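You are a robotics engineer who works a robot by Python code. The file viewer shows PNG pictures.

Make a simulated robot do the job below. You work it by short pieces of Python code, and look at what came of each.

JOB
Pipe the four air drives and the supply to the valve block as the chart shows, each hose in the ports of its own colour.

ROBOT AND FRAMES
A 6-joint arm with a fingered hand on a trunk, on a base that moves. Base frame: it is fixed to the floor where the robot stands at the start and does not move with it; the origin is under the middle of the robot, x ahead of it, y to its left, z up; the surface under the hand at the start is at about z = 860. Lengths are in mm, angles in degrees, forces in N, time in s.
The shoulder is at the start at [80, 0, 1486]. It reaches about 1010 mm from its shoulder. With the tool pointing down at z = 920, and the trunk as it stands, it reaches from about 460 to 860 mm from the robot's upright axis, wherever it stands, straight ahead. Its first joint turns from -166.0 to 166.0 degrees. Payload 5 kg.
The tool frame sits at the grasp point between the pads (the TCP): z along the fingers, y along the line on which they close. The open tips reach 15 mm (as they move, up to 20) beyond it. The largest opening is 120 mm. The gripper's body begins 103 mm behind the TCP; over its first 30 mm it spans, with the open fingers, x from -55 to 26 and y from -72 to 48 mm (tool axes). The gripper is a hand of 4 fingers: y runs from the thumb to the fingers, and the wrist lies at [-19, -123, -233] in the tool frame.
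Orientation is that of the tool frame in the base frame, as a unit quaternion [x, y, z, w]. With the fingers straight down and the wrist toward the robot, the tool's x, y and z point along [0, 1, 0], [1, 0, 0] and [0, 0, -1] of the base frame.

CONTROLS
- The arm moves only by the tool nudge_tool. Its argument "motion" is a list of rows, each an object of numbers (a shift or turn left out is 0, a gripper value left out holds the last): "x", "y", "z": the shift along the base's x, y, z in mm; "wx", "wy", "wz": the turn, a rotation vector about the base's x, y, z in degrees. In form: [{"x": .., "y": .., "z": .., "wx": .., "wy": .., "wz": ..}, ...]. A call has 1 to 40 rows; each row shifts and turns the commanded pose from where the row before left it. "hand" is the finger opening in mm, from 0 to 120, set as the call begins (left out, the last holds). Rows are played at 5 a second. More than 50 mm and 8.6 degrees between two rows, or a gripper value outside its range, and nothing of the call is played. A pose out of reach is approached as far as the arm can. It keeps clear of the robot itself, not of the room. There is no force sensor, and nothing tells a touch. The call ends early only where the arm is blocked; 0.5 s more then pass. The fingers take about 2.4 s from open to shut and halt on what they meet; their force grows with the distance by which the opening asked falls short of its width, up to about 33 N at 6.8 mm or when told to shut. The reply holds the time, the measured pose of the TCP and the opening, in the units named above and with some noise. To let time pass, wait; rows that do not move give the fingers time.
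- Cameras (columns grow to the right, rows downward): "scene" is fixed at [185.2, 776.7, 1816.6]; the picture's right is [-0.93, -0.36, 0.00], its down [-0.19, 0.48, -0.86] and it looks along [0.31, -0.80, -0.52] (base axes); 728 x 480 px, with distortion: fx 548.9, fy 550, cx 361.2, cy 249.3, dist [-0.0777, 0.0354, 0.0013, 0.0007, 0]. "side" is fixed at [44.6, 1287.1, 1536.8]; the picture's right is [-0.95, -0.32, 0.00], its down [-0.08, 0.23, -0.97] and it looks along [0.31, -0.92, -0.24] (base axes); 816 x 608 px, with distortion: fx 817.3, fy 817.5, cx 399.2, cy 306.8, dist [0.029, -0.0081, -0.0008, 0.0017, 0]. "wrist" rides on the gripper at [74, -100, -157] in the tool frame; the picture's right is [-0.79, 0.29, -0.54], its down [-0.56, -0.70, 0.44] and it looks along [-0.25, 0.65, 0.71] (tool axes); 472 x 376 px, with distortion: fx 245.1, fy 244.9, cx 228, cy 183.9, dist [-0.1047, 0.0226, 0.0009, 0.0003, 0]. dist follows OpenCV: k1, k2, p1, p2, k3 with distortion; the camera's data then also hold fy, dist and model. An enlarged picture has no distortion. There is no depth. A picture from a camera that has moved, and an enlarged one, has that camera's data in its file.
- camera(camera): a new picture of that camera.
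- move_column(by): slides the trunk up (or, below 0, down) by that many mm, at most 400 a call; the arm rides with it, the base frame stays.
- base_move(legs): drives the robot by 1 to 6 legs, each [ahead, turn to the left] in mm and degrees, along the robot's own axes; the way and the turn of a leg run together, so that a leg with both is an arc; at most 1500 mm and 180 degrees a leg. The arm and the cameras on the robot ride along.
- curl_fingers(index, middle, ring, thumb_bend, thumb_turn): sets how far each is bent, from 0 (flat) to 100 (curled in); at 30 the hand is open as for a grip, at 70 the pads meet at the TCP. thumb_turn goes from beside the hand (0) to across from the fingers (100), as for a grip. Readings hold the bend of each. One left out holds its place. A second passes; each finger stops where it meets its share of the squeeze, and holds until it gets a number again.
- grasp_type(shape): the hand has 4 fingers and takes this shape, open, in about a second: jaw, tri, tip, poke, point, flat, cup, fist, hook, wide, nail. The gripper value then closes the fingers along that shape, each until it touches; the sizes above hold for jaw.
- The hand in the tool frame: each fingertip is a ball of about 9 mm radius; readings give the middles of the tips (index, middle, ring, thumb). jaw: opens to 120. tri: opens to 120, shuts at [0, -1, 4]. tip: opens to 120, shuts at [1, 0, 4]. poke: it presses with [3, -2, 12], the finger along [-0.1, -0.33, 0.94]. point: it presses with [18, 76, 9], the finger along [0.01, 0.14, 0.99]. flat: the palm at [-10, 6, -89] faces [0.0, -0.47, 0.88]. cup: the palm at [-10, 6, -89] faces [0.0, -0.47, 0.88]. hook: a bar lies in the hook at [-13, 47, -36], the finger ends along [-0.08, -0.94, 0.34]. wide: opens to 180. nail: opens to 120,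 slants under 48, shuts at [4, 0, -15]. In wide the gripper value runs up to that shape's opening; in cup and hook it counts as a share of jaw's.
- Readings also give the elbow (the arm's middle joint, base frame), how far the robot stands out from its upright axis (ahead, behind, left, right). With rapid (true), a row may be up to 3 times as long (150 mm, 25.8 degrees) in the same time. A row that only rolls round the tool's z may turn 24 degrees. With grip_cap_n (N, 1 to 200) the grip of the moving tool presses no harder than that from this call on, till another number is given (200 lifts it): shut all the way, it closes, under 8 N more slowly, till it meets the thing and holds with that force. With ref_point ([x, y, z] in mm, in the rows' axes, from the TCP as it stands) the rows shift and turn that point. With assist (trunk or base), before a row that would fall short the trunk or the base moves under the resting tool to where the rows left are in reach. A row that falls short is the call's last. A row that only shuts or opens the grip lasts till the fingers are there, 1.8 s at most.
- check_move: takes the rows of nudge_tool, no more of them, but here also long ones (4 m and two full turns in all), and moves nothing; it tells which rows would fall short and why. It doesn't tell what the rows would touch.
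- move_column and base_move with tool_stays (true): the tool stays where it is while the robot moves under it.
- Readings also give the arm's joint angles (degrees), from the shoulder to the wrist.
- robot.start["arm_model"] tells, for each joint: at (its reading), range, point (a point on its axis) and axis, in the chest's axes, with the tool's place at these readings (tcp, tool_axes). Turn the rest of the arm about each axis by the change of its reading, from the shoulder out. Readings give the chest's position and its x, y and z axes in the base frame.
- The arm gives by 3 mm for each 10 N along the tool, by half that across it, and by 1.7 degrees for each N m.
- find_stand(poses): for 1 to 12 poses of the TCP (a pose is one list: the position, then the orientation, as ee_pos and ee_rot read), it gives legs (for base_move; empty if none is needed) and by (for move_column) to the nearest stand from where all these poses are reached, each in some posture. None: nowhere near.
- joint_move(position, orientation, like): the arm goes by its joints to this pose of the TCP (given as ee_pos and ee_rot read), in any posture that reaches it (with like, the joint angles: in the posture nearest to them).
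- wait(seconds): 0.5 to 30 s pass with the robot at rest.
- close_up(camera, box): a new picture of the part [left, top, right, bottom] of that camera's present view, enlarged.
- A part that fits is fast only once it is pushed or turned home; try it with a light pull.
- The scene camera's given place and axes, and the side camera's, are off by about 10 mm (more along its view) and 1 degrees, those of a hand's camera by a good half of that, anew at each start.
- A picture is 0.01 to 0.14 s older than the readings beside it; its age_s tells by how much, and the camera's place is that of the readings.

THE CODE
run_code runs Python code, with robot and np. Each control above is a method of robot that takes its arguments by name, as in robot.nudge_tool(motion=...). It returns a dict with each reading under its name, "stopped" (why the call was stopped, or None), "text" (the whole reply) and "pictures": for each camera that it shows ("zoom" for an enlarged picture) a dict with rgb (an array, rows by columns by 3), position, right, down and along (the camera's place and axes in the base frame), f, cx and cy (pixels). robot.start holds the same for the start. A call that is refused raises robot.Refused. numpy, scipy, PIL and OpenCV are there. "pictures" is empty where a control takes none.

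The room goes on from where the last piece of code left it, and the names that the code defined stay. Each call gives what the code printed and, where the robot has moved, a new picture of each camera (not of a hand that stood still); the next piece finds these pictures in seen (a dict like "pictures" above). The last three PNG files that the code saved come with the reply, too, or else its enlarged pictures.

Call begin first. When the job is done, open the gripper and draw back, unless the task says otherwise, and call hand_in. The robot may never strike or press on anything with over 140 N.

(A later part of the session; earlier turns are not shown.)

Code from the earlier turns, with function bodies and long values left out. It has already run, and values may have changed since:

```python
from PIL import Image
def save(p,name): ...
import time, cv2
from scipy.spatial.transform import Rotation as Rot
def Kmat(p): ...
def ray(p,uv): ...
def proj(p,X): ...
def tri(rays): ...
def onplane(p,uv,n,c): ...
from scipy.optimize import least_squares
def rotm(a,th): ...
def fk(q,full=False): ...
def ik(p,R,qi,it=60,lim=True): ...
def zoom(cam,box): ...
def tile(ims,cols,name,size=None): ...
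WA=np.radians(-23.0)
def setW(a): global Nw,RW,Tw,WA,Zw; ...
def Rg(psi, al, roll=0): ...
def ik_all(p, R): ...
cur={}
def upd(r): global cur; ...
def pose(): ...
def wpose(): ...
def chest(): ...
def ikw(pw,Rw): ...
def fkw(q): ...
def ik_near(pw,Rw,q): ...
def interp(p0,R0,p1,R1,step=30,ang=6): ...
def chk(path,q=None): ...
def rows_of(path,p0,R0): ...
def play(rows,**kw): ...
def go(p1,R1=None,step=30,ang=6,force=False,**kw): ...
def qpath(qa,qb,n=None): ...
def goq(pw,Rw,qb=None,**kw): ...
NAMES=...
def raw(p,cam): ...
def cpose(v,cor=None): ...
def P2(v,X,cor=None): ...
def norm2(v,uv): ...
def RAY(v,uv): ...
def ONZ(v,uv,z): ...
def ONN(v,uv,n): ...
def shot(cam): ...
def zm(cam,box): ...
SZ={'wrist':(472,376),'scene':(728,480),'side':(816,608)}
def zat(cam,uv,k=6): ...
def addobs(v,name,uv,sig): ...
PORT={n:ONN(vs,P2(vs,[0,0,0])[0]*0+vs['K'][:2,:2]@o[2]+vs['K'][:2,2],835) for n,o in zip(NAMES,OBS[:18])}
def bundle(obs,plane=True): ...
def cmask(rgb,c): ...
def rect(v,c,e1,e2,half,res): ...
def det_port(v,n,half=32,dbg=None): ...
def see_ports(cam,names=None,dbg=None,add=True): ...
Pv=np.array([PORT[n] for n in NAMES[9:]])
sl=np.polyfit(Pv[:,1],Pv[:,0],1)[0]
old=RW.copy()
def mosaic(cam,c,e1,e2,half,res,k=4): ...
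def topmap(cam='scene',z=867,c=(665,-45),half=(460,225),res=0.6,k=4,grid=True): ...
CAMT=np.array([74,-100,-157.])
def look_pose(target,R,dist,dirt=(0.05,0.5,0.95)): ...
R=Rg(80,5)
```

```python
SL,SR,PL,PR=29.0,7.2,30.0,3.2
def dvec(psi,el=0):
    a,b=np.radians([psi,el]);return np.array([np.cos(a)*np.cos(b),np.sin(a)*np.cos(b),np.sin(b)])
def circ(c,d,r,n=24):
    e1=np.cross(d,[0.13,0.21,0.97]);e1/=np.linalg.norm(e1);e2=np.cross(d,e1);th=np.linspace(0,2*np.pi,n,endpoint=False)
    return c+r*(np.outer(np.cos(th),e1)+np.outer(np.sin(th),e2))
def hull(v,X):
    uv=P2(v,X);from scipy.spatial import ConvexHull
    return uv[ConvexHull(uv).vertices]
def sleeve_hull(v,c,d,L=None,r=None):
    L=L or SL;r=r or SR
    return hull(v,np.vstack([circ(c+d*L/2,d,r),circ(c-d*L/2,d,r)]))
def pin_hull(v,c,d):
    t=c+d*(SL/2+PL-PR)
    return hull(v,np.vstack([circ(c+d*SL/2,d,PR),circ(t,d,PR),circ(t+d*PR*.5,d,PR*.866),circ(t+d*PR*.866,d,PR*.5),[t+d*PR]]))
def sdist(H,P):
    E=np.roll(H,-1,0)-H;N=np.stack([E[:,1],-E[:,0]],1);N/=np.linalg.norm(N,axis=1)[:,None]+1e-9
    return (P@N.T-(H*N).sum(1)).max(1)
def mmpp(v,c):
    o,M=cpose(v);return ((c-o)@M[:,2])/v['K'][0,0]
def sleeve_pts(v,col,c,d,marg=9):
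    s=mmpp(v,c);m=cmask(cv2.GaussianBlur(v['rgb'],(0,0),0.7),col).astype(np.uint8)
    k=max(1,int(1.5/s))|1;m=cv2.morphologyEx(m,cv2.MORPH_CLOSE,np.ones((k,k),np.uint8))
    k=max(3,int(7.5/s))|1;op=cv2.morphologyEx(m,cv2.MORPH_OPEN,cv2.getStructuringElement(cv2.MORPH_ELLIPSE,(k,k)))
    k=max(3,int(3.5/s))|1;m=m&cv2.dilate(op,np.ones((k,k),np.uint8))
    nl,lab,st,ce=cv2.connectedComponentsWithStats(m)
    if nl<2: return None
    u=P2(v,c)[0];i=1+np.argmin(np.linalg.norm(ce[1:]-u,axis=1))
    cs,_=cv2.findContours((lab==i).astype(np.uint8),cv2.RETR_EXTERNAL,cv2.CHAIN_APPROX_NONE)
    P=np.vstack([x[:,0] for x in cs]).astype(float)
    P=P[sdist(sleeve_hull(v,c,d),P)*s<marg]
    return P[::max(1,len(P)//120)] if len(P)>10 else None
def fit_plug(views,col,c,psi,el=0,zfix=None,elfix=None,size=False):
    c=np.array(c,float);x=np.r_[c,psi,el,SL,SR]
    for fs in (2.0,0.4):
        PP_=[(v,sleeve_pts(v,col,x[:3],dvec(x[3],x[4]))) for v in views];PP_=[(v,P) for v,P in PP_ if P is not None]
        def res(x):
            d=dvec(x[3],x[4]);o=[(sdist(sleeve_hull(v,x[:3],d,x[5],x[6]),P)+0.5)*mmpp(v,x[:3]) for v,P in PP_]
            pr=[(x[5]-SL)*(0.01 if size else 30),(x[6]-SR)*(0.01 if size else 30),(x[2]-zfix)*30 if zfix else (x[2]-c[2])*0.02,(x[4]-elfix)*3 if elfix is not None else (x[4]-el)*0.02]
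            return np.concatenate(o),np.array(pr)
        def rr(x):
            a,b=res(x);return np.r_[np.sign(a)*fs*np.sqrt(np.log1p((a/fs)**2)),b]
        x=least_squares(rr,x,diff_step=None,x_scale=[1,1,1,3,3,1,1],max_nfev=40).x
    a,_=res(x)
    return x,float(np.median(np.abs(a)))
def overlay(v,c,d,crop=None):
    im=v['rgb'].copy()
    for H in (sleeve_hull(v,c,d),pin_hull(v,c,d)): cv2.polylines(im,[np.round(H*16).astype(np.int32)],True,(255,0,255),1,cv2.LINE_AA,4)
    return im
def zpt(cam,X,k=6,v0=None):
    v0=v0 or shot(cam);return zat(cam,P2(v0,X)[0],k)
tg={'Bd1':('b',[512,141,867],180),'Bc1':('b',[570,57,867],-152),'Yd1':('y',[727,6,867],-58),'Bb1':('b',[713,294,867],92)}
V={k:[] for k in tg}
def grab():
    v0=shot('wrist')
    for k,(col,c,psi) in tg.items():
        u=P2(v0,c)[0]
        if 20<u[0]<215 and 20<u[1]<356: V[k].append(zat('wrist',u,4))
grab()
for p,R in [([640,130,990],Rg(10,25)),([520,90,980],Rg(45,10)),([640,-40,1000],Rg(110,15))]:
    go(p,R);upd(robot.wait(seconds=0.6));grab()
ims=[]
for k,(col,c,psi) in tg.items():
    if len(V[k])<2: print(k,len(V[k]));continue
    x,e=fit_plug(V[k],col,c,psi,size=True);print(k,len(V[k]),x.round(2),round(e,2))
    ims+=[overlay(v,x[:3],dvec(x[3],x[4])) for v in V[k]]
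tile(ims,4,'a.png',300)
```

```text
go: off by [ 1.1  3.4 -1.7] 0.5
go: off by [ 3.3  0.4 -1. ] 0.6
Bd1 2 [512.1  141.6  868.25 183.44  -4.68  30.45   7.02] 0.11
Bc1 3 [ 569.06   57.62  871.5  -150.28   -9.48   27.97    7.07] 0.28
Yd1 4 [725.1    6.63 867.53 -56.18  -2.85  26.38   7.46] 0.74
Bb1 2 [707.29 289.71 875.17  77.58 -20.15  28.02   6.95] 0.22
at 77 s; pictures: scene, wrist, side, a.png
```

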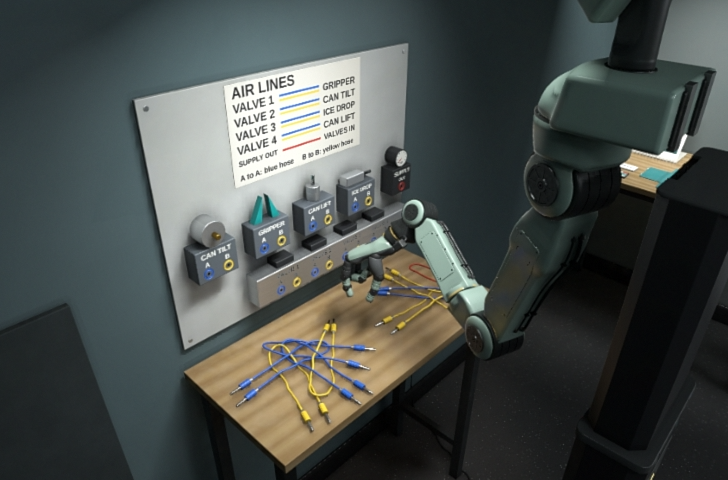

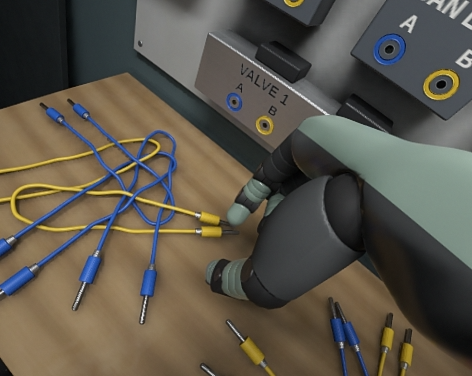

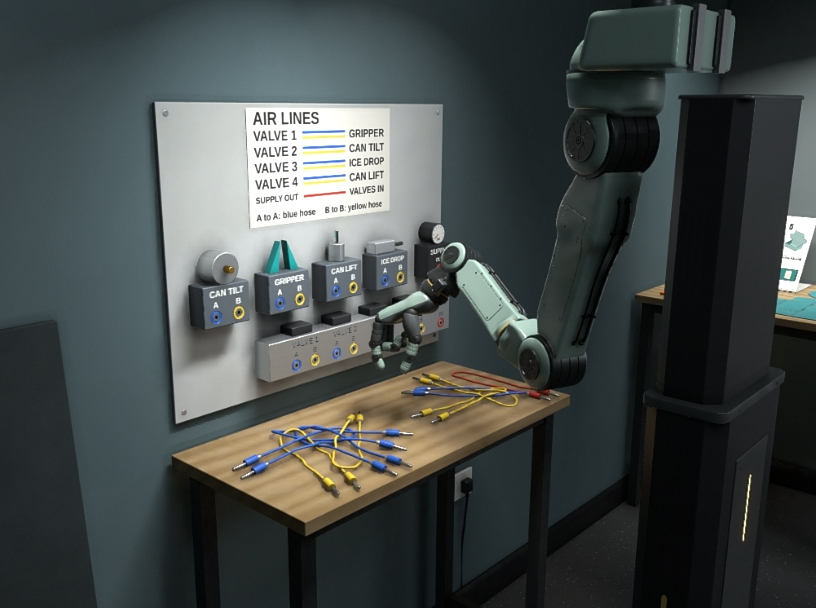

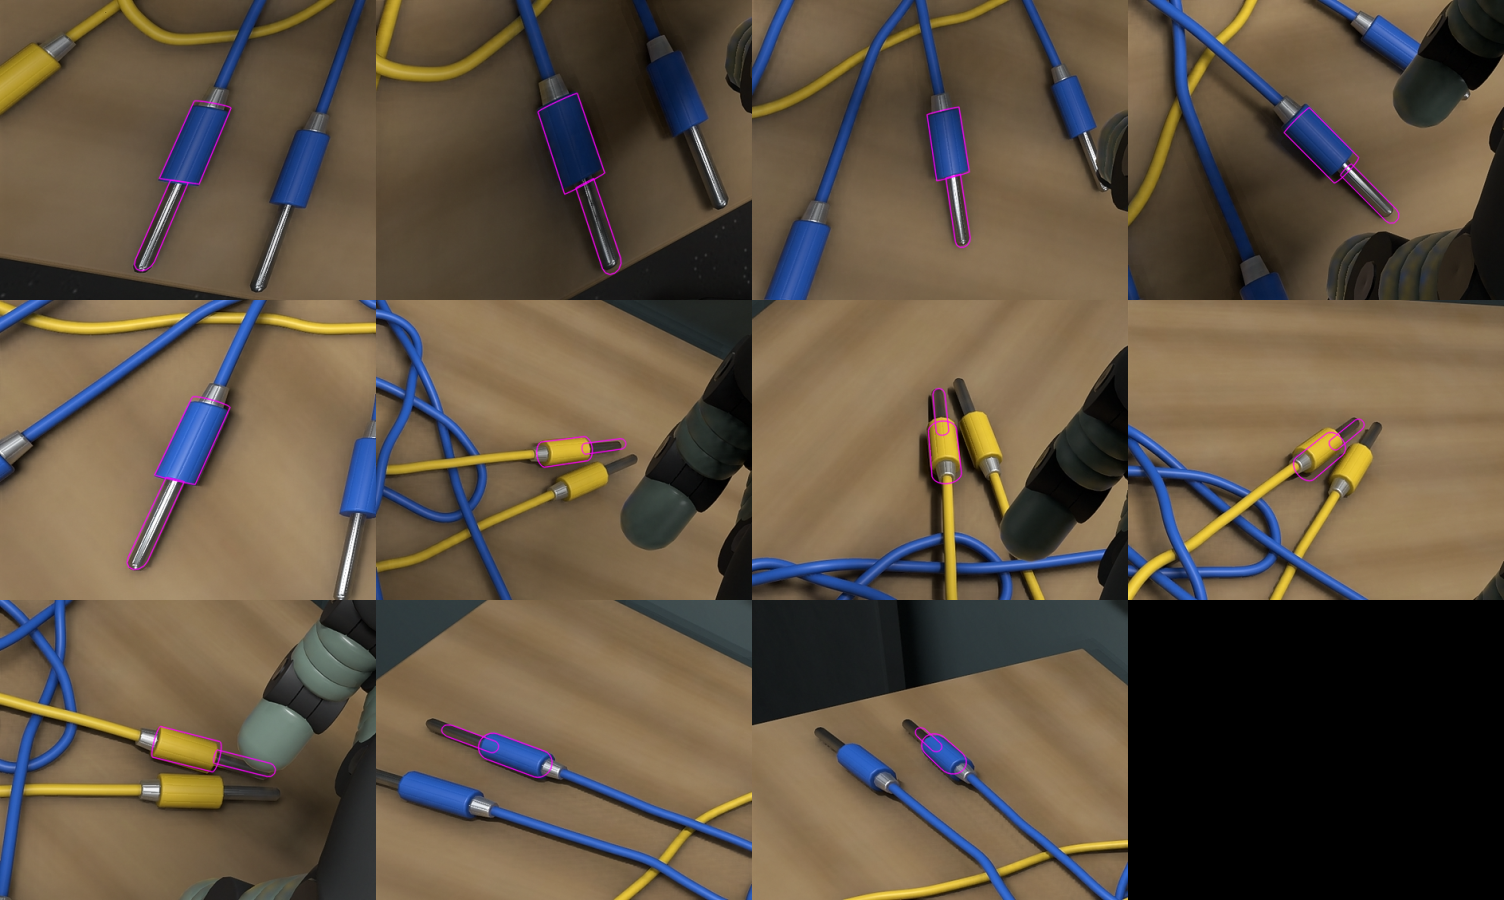

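```python
SL,SR,PL,PR=29.0,7.0,30.0,3.0
PPT=np.array([0.8,-0.7,4.2])
def wait(s=0.6): return upd(robot.wait(seconds=s))
def settle(p,R,tol=0.6,n=3,atol=0.3):
    for i in range(n):
        p0,R0=wpose()
        if np.linalg.norm(p0-p)<tol and np.degrees(Rot.from_matrix(R0@R.T).magnitude())<atol: break
        play(rows_of(interp(p0,R0,np.array(p,float),R),p0,R0)+[{}])
def pinch():
    p,R=wpose();return p+R@PPT
def gop(pp,R=None,fine=False,**kw):
    if R is None: R=wpose()[1]
    p=np.array(pp,float)-R@PPT
    r=go(p,R,**kw)
    if fine and not r.get('stopped'): settle(p,R)
    return r
def feas(pts):
    q=np.array(cur['joint angles'],float);p0,R0=wpose()
    for pp,R in pts:
        p=np.array(pp,float)-R@PPT;mm,jm,q=chk(interp(p0,R0,p,R),q);p0,R0=p,R;print(np.round(pp),'margin',round(mm),'jump',round(jm),q.round())
def hand(op,**kw):
    r=upd(robot.nudge_tool(motion=[{}],hand=op,**kw));r=wait(0.5);print('opening',cur['opening'],cur['fingertips'][0],cur['fingertips'][3]);return r
def look_plug(col,c,psi,z=869.2,el=-8,k=5,name='a.png'):
    wait(0.8);v=zpt('wrist',c,k)
    x,e=fit_plug([v],col,[c[0],c[1],z],psi,el,zfix=z,elfix=el);print('plug',x[:5].round(1),'err',round(e,2))
    if name: Image.fromarray(cv2.resize(overlay(v,x[:3],dvec(x[3],x[4])),None,fx=1.5,fy=1.5)).save(name)
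    return x[:3],x[3]
feas([([600,-250,1000],Rg(45,5)),([476,-438,925],Rg(0,0)),([511,-438,870],Rg(0,0)),([520,-438,910],Rg(0,0)),([560,-430,910],Rg(80,0)),([600,-430,900],Rg(150,0)),([600,-430,900],Rg(180,0))])
feas([([600,-250,1000],Rg(45,5)),([600,-430,900],Rg(-30,30))])
```

```text
[ 600 -250 1000] margin 22 jump 4 [ 30.   6.   0. 117.  -5. -86.  15.]
[ 476 -438  925] margin 30 jump 4 [ 46.  10.   0.  99. -25. -81.  42.]
[ 511 -438  870] margin 37 jump 5 [ 43.  12.   0.  86. -27. -73.  49.]
[ 520 -438  910] margin 36 jump 3 [ 42.  14.   0.  91. -27. -79.  47.]
[ 560 -430  910] margin 38 jump 7 [ 57.  20.   0.  81.  27. -76. -47.]
[ 600 -430  900] margin -99 jump 999 [  55.   49.    0.   29.   36.  -88. -108.]
[ 600 -430  900] margin -99 jump 999 [  55.   49.    0.   29.   36.  -88. -108.]
[ 600 -250 1000] margin 22 jump 4 [ 30.   6.   0. 117.  -5. -86.  15.]
[ 600 -430  900] margin 32 jump 7 [ 33.  13.   0.  83. -38. -69. 102.]
at 77 s; pictures: none, as the robot has not moved
```

```python
AL=30
def hover(c,psi,al=AL,off=(35,0,55)):
    R=Rg(psi,al);return np.array(c,float)-R@np.array(off,float)+R@PPT,R
pp,R=hover([586,-146,869],90);print(pp)
feas([(pp,R),([586,-149,870],R),([586,-200,1000],R),([600,-330,1200],Rg(30,70)),([600,-330,1420],Rg(30,100))])
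gop(pp,R)
c,psi=look_plug('y',[586,-146],90) if False else look_plug('y',[586,-146,869],90)
```

```text
[ 585.3   -201.018  895.894]
[ 585. -201.  896.] margin 22 jump 5 [ 47.  12.   0.  84.  46. -87. -35.]
[ 586 -149  870] margin 30 jump 3 [ 43.   7.   0.  87.  45. -82. -34.]
[ 586 -200 1000] margin 16 jump 4 [ 47.  14.   0.  99.  46. -99. -23.]
[ 600 -330 1200] margin 17 jump 6 [ 61.   8.   0. 119.  53. -72.  36.]
[ 600 -330 1420] margin 21 jump 4 [ 61.  17.   0. 126.  64. -62.  64.]
go: off by [-3.2 -0.8  0.4] 0.5
plug [ 584.9 -143.   869.2   88.9   -8. ] err 0.37
at 80 s; pictures: scene, wrist, side, a.png
```

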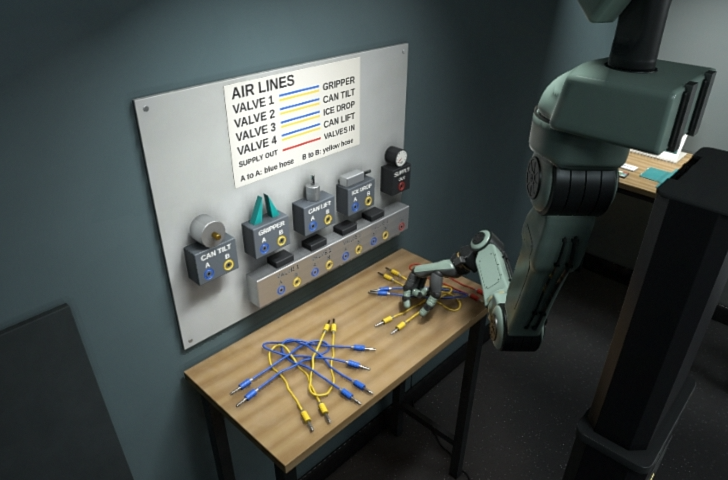

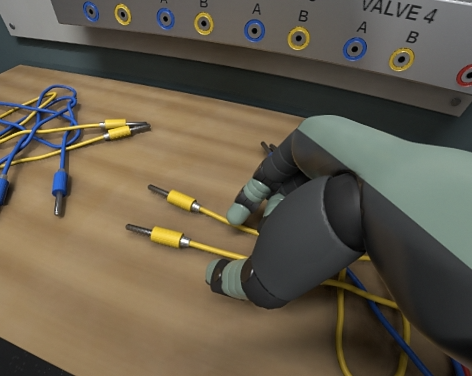

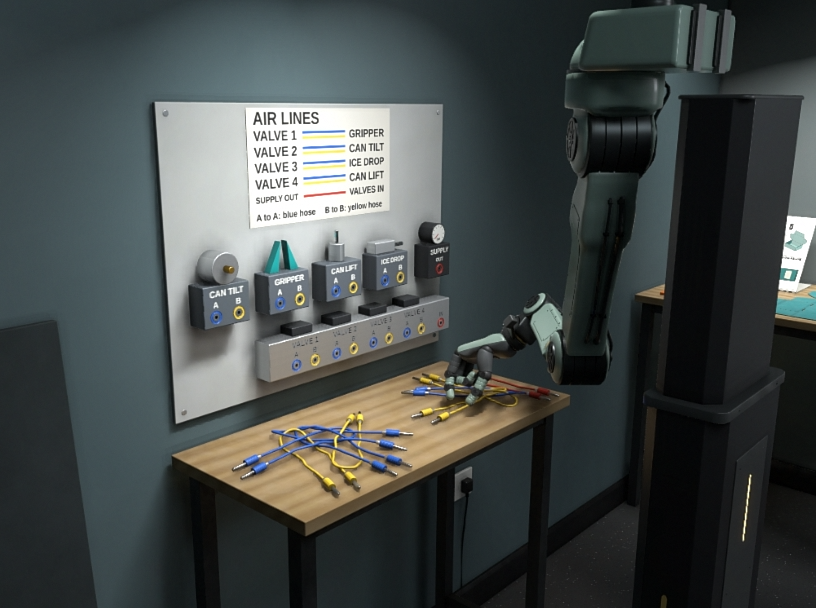

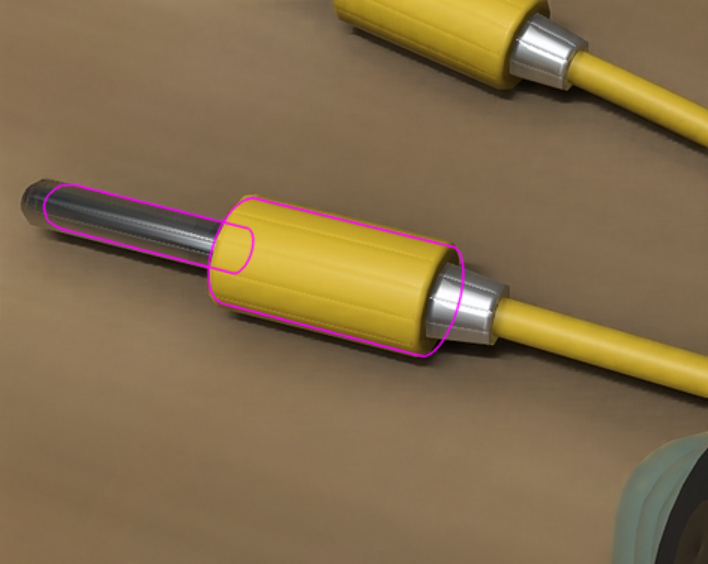

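```python
SL=28.0
R=Rg(psi,AL);g=c-2.0*dvec(psi);g[2]=870.5
hand(30)
gop(g+[0,0,25],R,fine=True)
gop(g+[0,0,4],R,step=8,fine=True)
gop(g,R,step=2)
wait(0.6);print(pinch(),g)
def three(X=None,name='a.png',kw=4,ks=6):
    X=pinch() if X is None else X
    vs_=[zpt('wrist',X,kw),zpt('scene',X,ks),zpt('side',X,ks)]
    if name: tile([v['rgb'] for v in vs_],2,name,480)
    return vs_
vv=three()
```

```text
opening 31.6 [1.1, 24.3, 4.6] [0.4, -24.1, 2.6]
[ 583.873 -145.344  872.769] [ 584.873 -144.971  870.5  ]
at 89 s; pictures: scene, wrist, side, a.png
```

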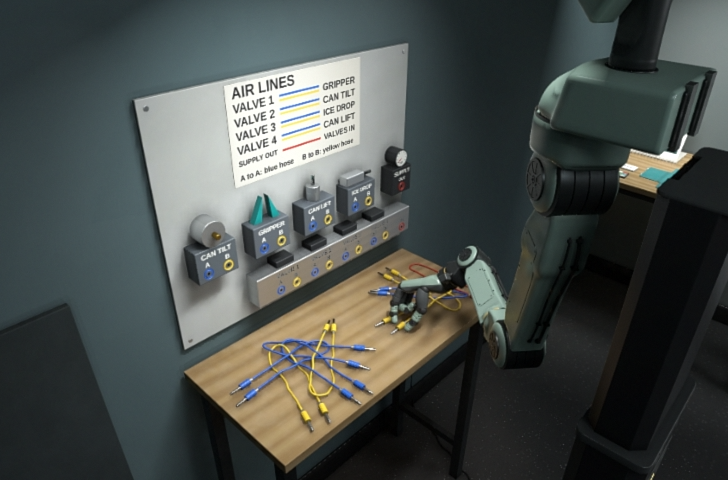

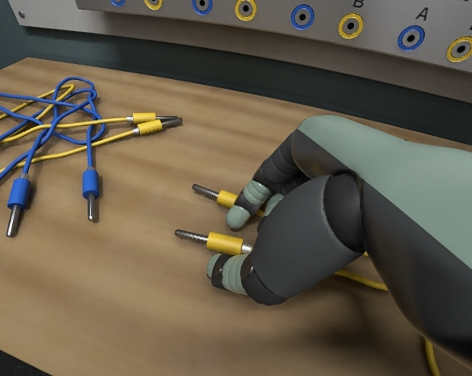

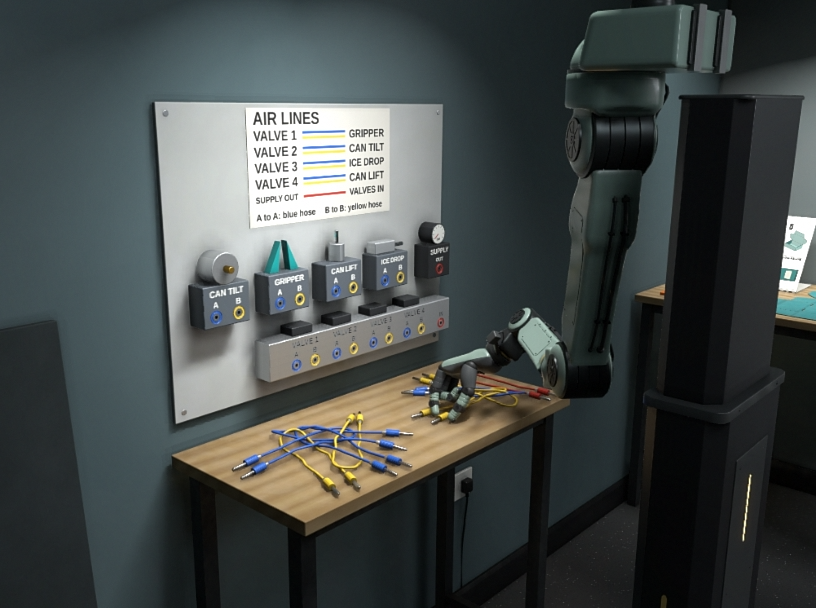

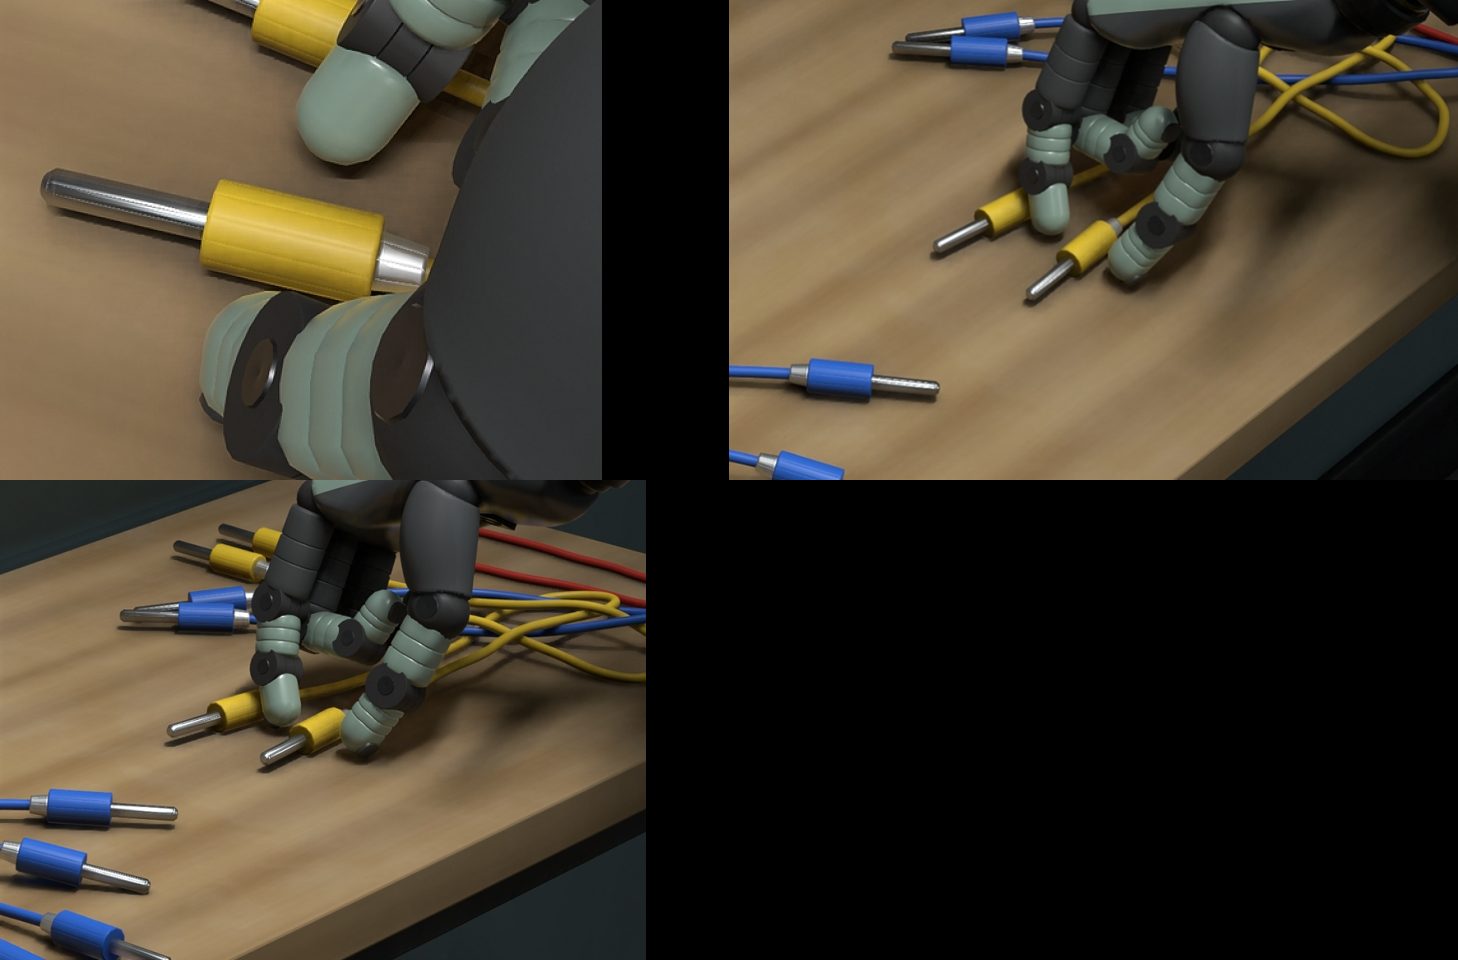

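```python
x,e=fit_plug(vv,'y',c,psi,-5);print(x.round(2),e)
print(cur['fingertips'],cur['ee_pos'])
for i in range(2):
    play([dict(z=-1.0),{}]);wait(0.5);print(pinch().round(2),cur['fingertips'][0],cur['fingertips'][3],cur['chest position'])
```

```text
[ 585.25 -141.96  868.29   93.55   -2.58   28.      6.99] 0.43671595010331754
[[1.1, 24.3, 4.6], [-10.7, -4.2, -55.6], [-32.4, -7.9, -65.2], [-0.4, -24.2, 2.5]] [475.3, -371.1, 876.0]
[ 584.04 -144.73  872.67] [1.1, 24.3, 4.6] [0.8, -23.9, 3.4] [63.0, -28.1, 1485.2]
[ 585.29 -145.81  873.37] [1.1, 24.3, 4.6] [0.9, -25.4, 4.5] [62.9, -28.0, 1485.2]
at 91 s; pictures: scene, wrist, side
```

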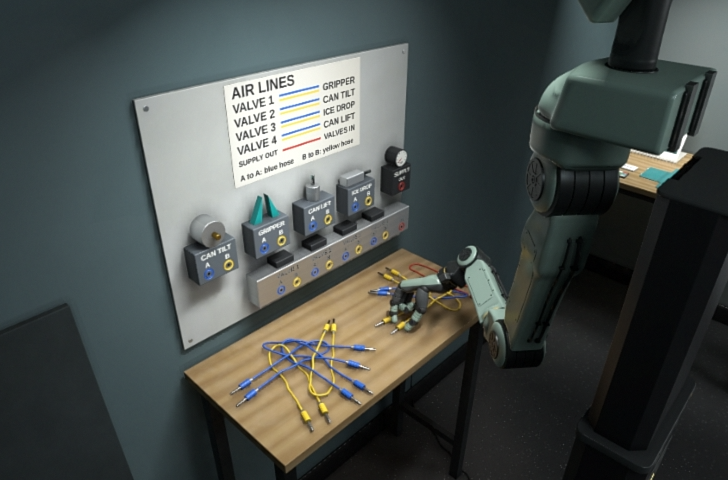

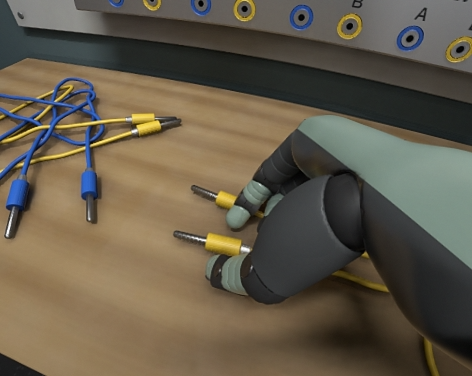

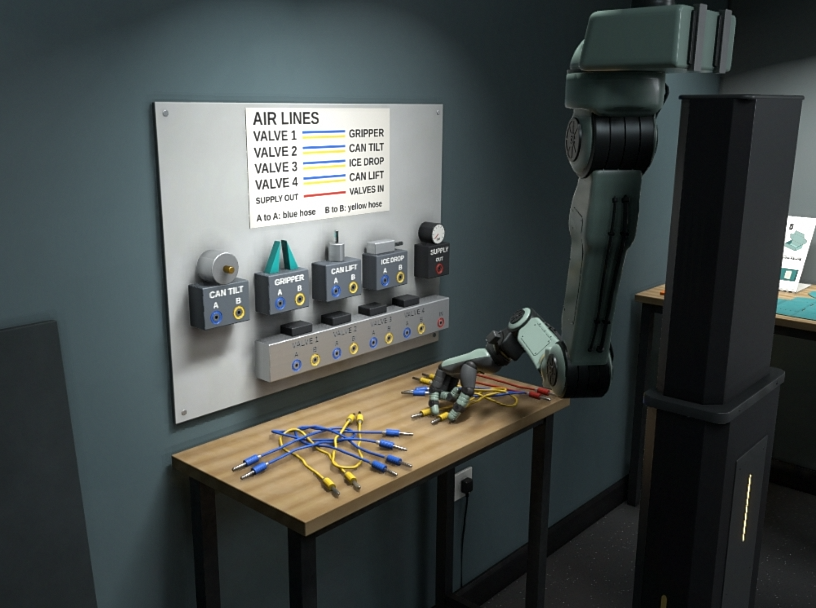

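```python
play([dict(z=3.0),{}]);wait(0.5);print(pinch().round(2))
hand(0,grip_cap_n=12)
wait(0.8);print(cur['opening'],cur['fingertips'],pinch().round(2))
vv=three()
```

```text
[ 584.04 -144.94  872.47]
opening 6.4 [2.1, 9.8, 5.9] [2.7, -16.6, 4.0]
6.4 [[2.1, 9.8, 5.9], [-11.6, -3.4, -69.4], [-32.2, -5.0, -78.0], [2.7, -16.6, 4.0]] [ 584.38 -145.01  872.57]
at 96 s; pictures: scene, wrist, side, a.png
```

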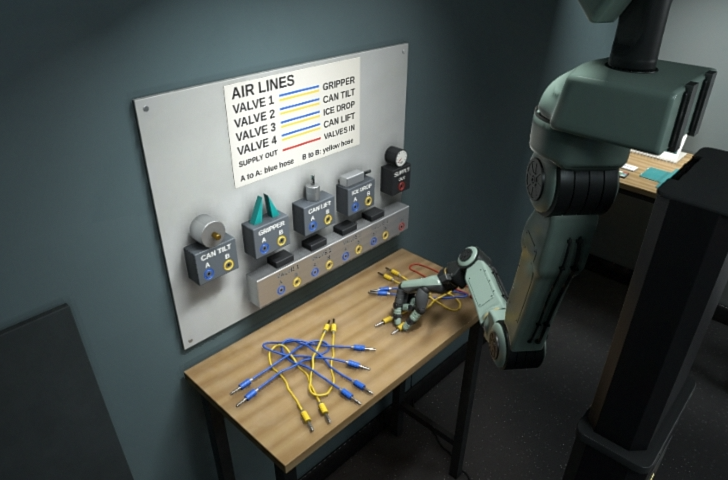

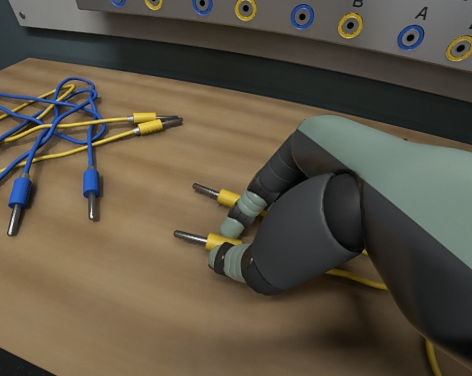

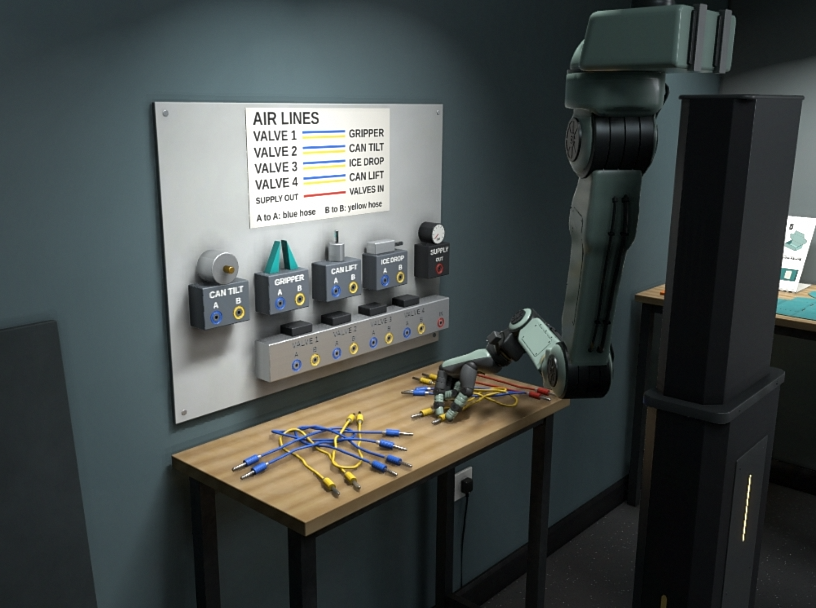

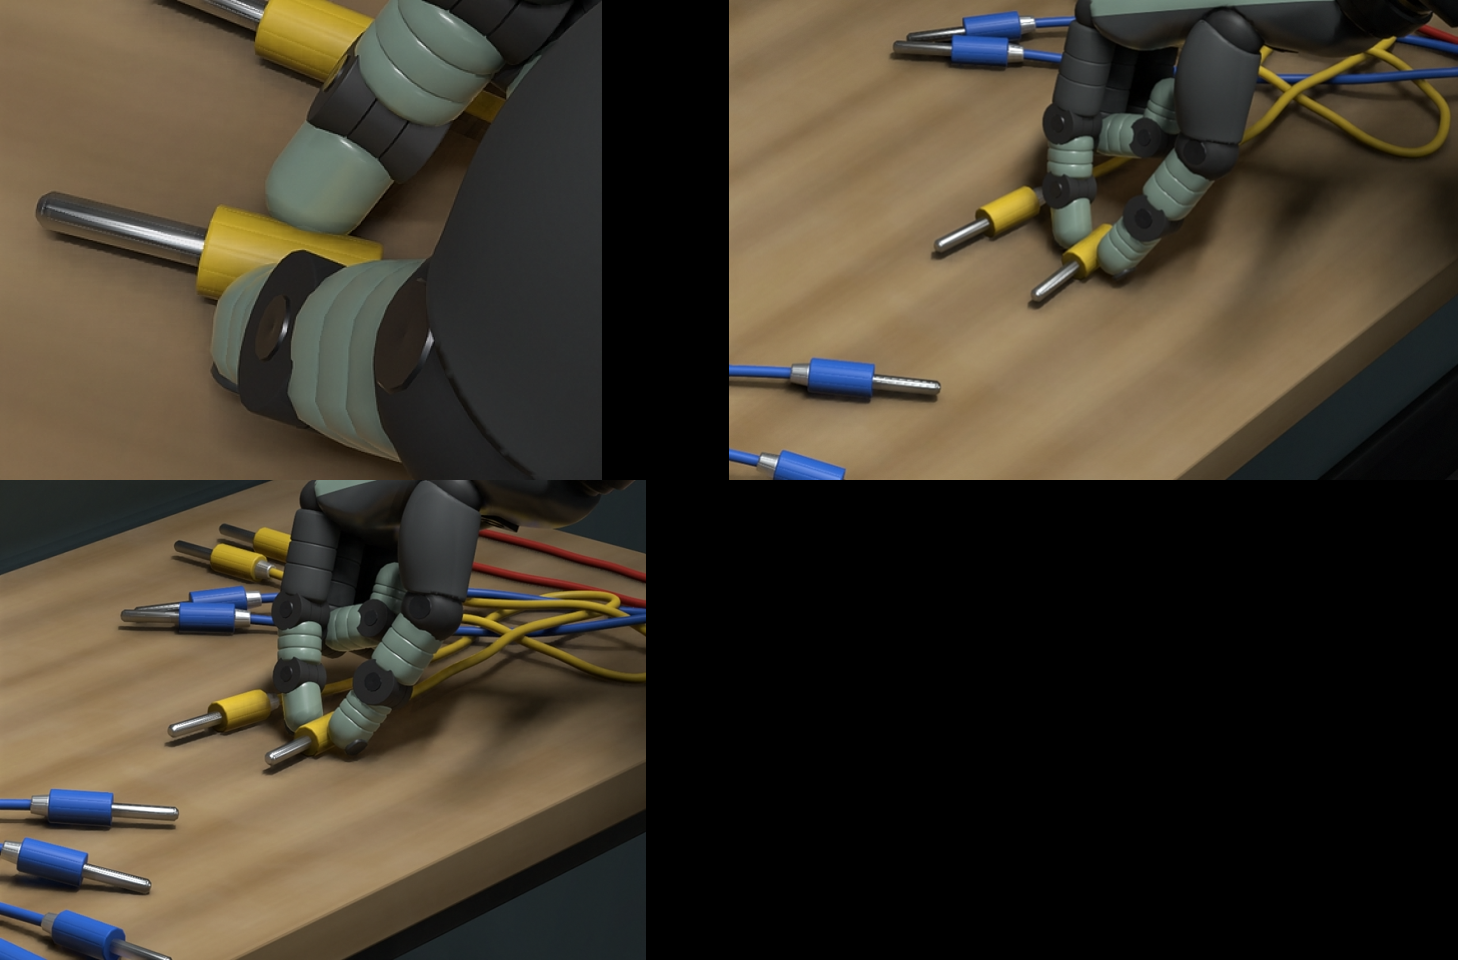

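```python
p,R=wpose()
go(p+[0,-3,40],step=6)
wait(0.6);print(cur['opening'],cur['fingertips'],pinch().round(2))
vv=three()
```

```text
go: off by [-1.7  1.5 -2.9] 0.0
6.8 [[2.6, 11.5, 5.1], [-11.3, -2.0, -69.3], [-32.8, -5.8, -77.4], [1.3, -14.8, 3.7]] [ 582.72 -146.72  909.77]
at 98 s; pictures: scene, wrist, side, a.png
```

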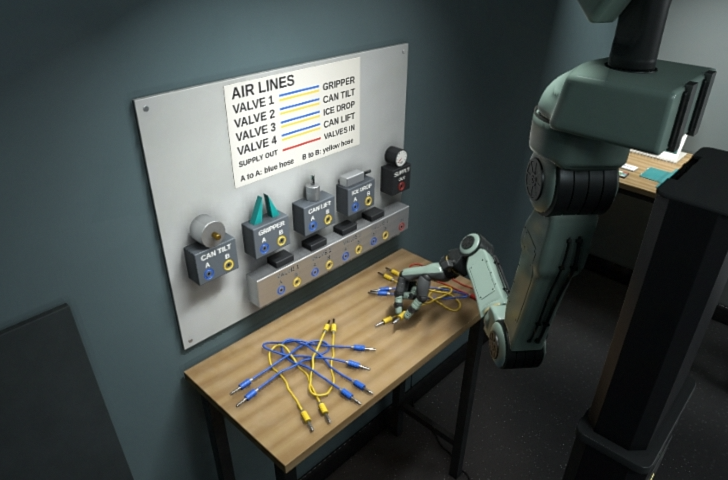

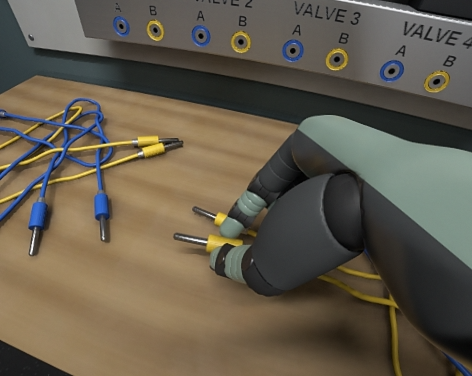

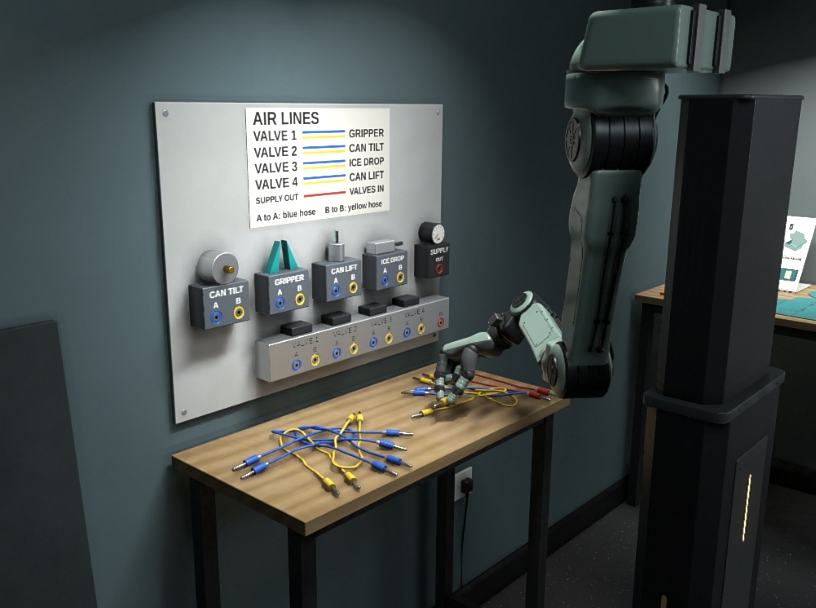

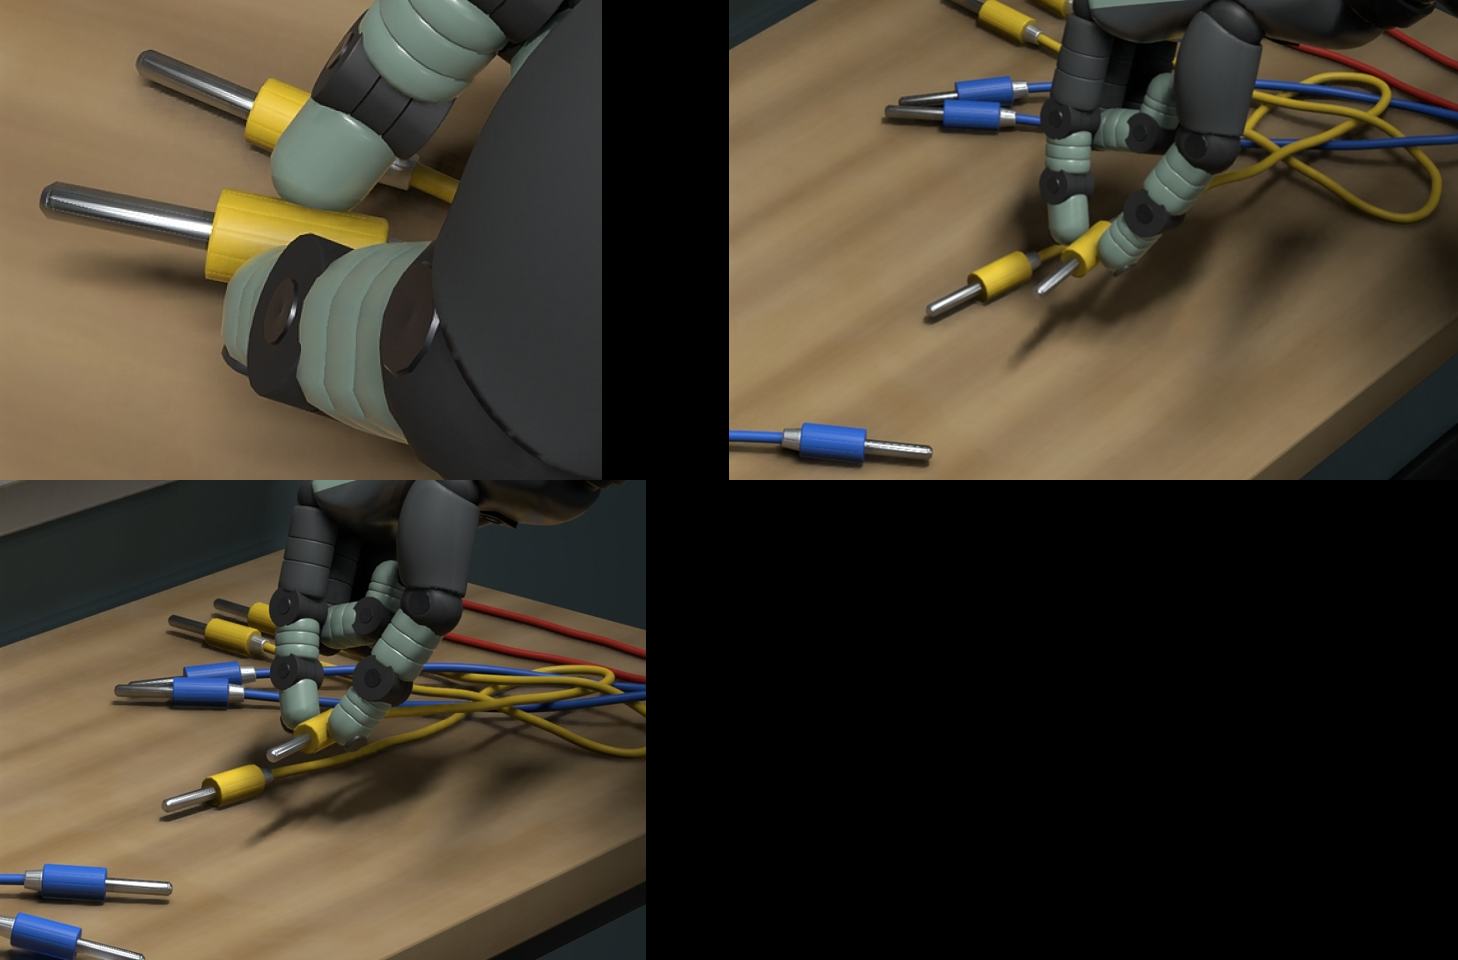

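```python
def both(X,k=3,name='a.png',kw=None):
    vs_=[zpt('scene',X,k),zpt('side',X,k)]
    tile([v['rgb'] for v in vs_],2,name,560);return vs_
gop([590,-230,1000],Rg(80,50),step=12,ang=3);wait(0.6)
a=both([620,-300,930],3,'a.png')
gop([600,-290,1130],Rg(70,70),step=12,ang=3);wait(0.6)
a=both([620,-300,980],2.5,'b.png');print(cur['opening'])
```

```text
7.2
at 105 s; pictures: scene, wrist, side, a.png, b.png
```

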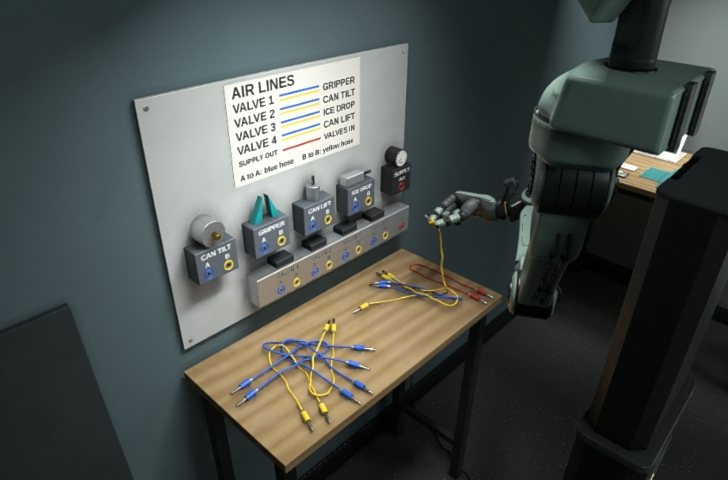

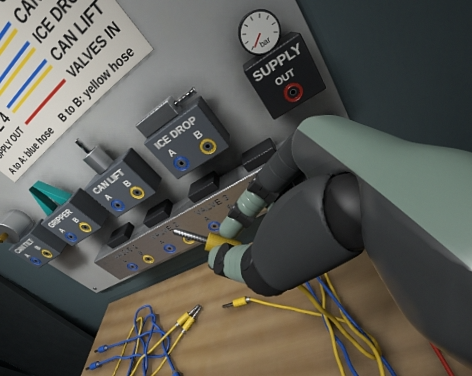

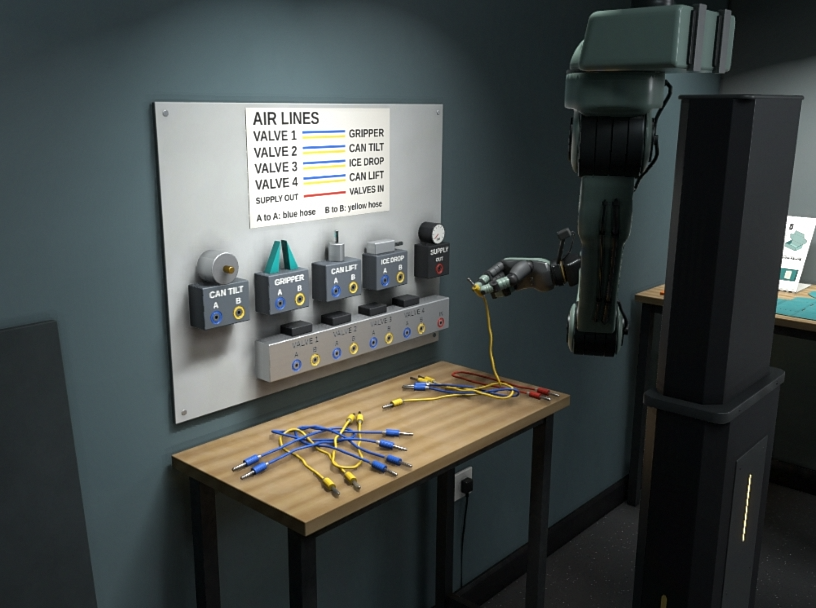

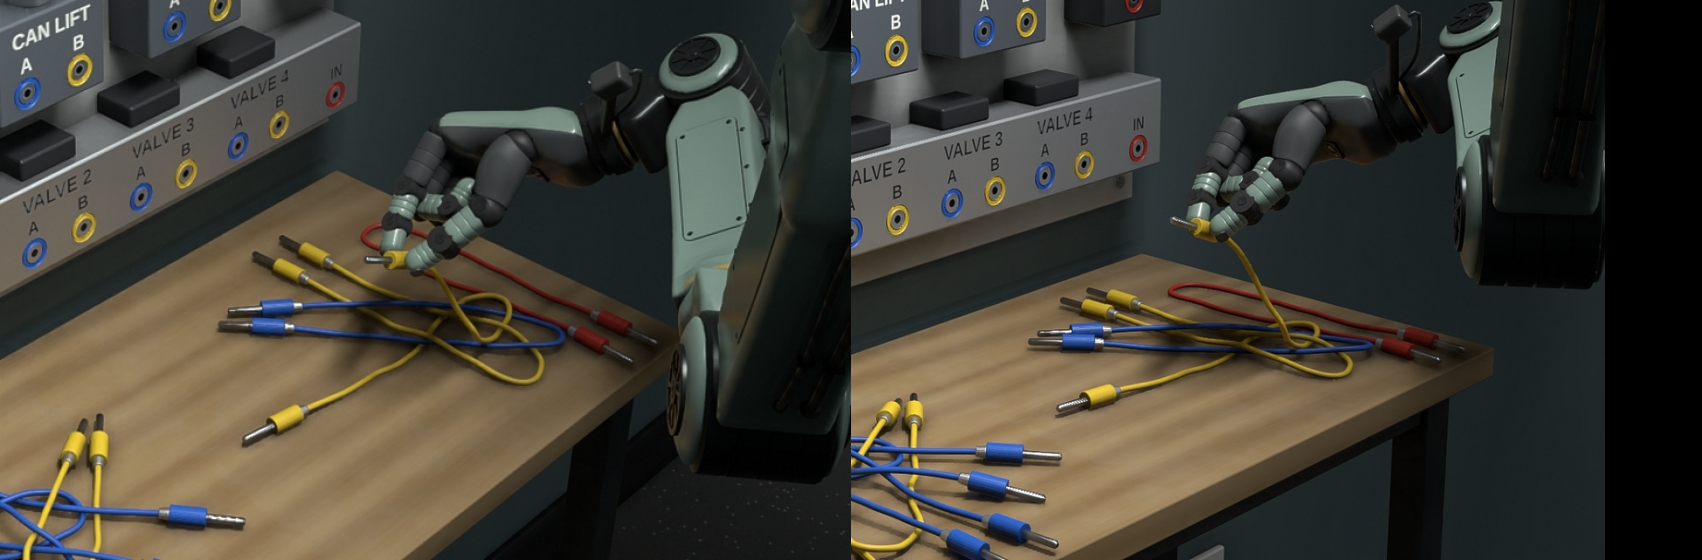

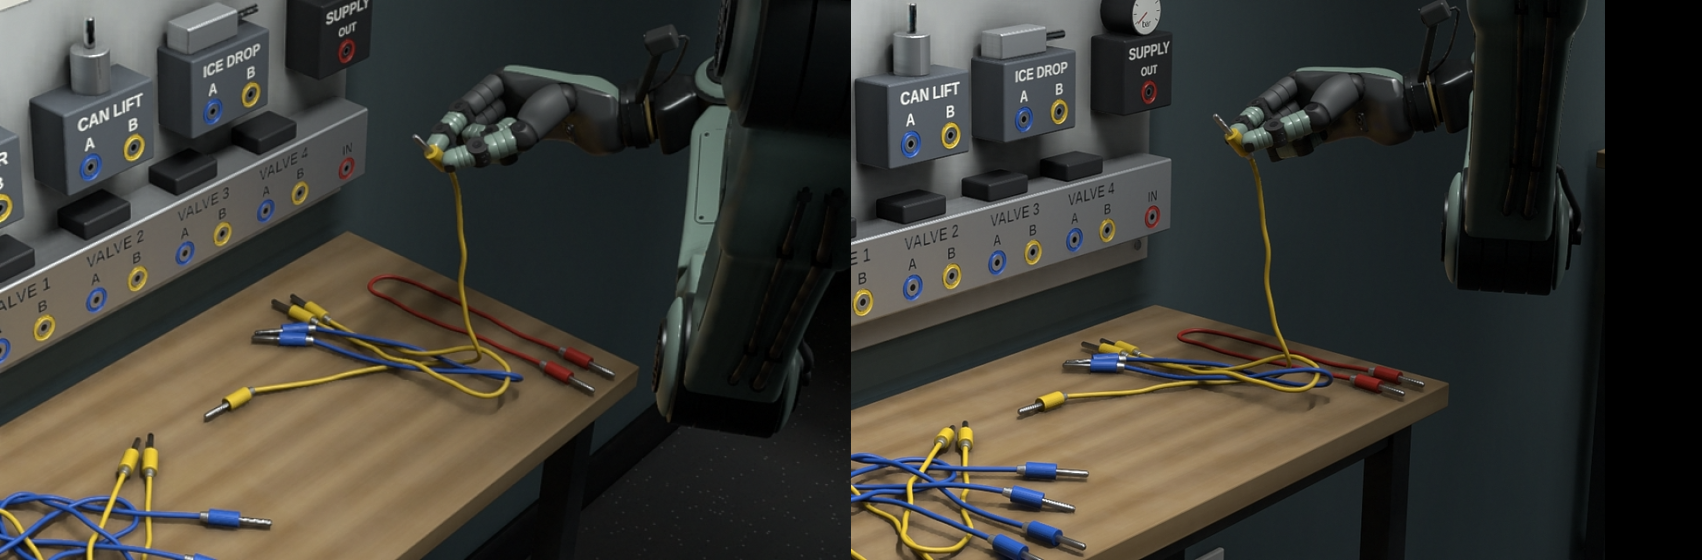

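```python
ims=[]
for z,t,al in [(1200,-330,80),(1270,-350,90),(1340,-350,100)]:
    gop([600,t,z],Rg(55,al),step=10,ang=3);wait(0.6)
    ims+=[zpt('scene',[620,-300,980],2.5)['rgb'],zpt('side',[620,-300,980],2.5)['rgb']]
tile(ims,2,'a.png',450);print(cur['opening'],cur['joint angles'])
```

```text
0.0 [65.3, 25.1, 0.0, 96.5, 93.1, -79.4, 36.7]
at 114 s; pictures: scene, wrist, side, a.png
```

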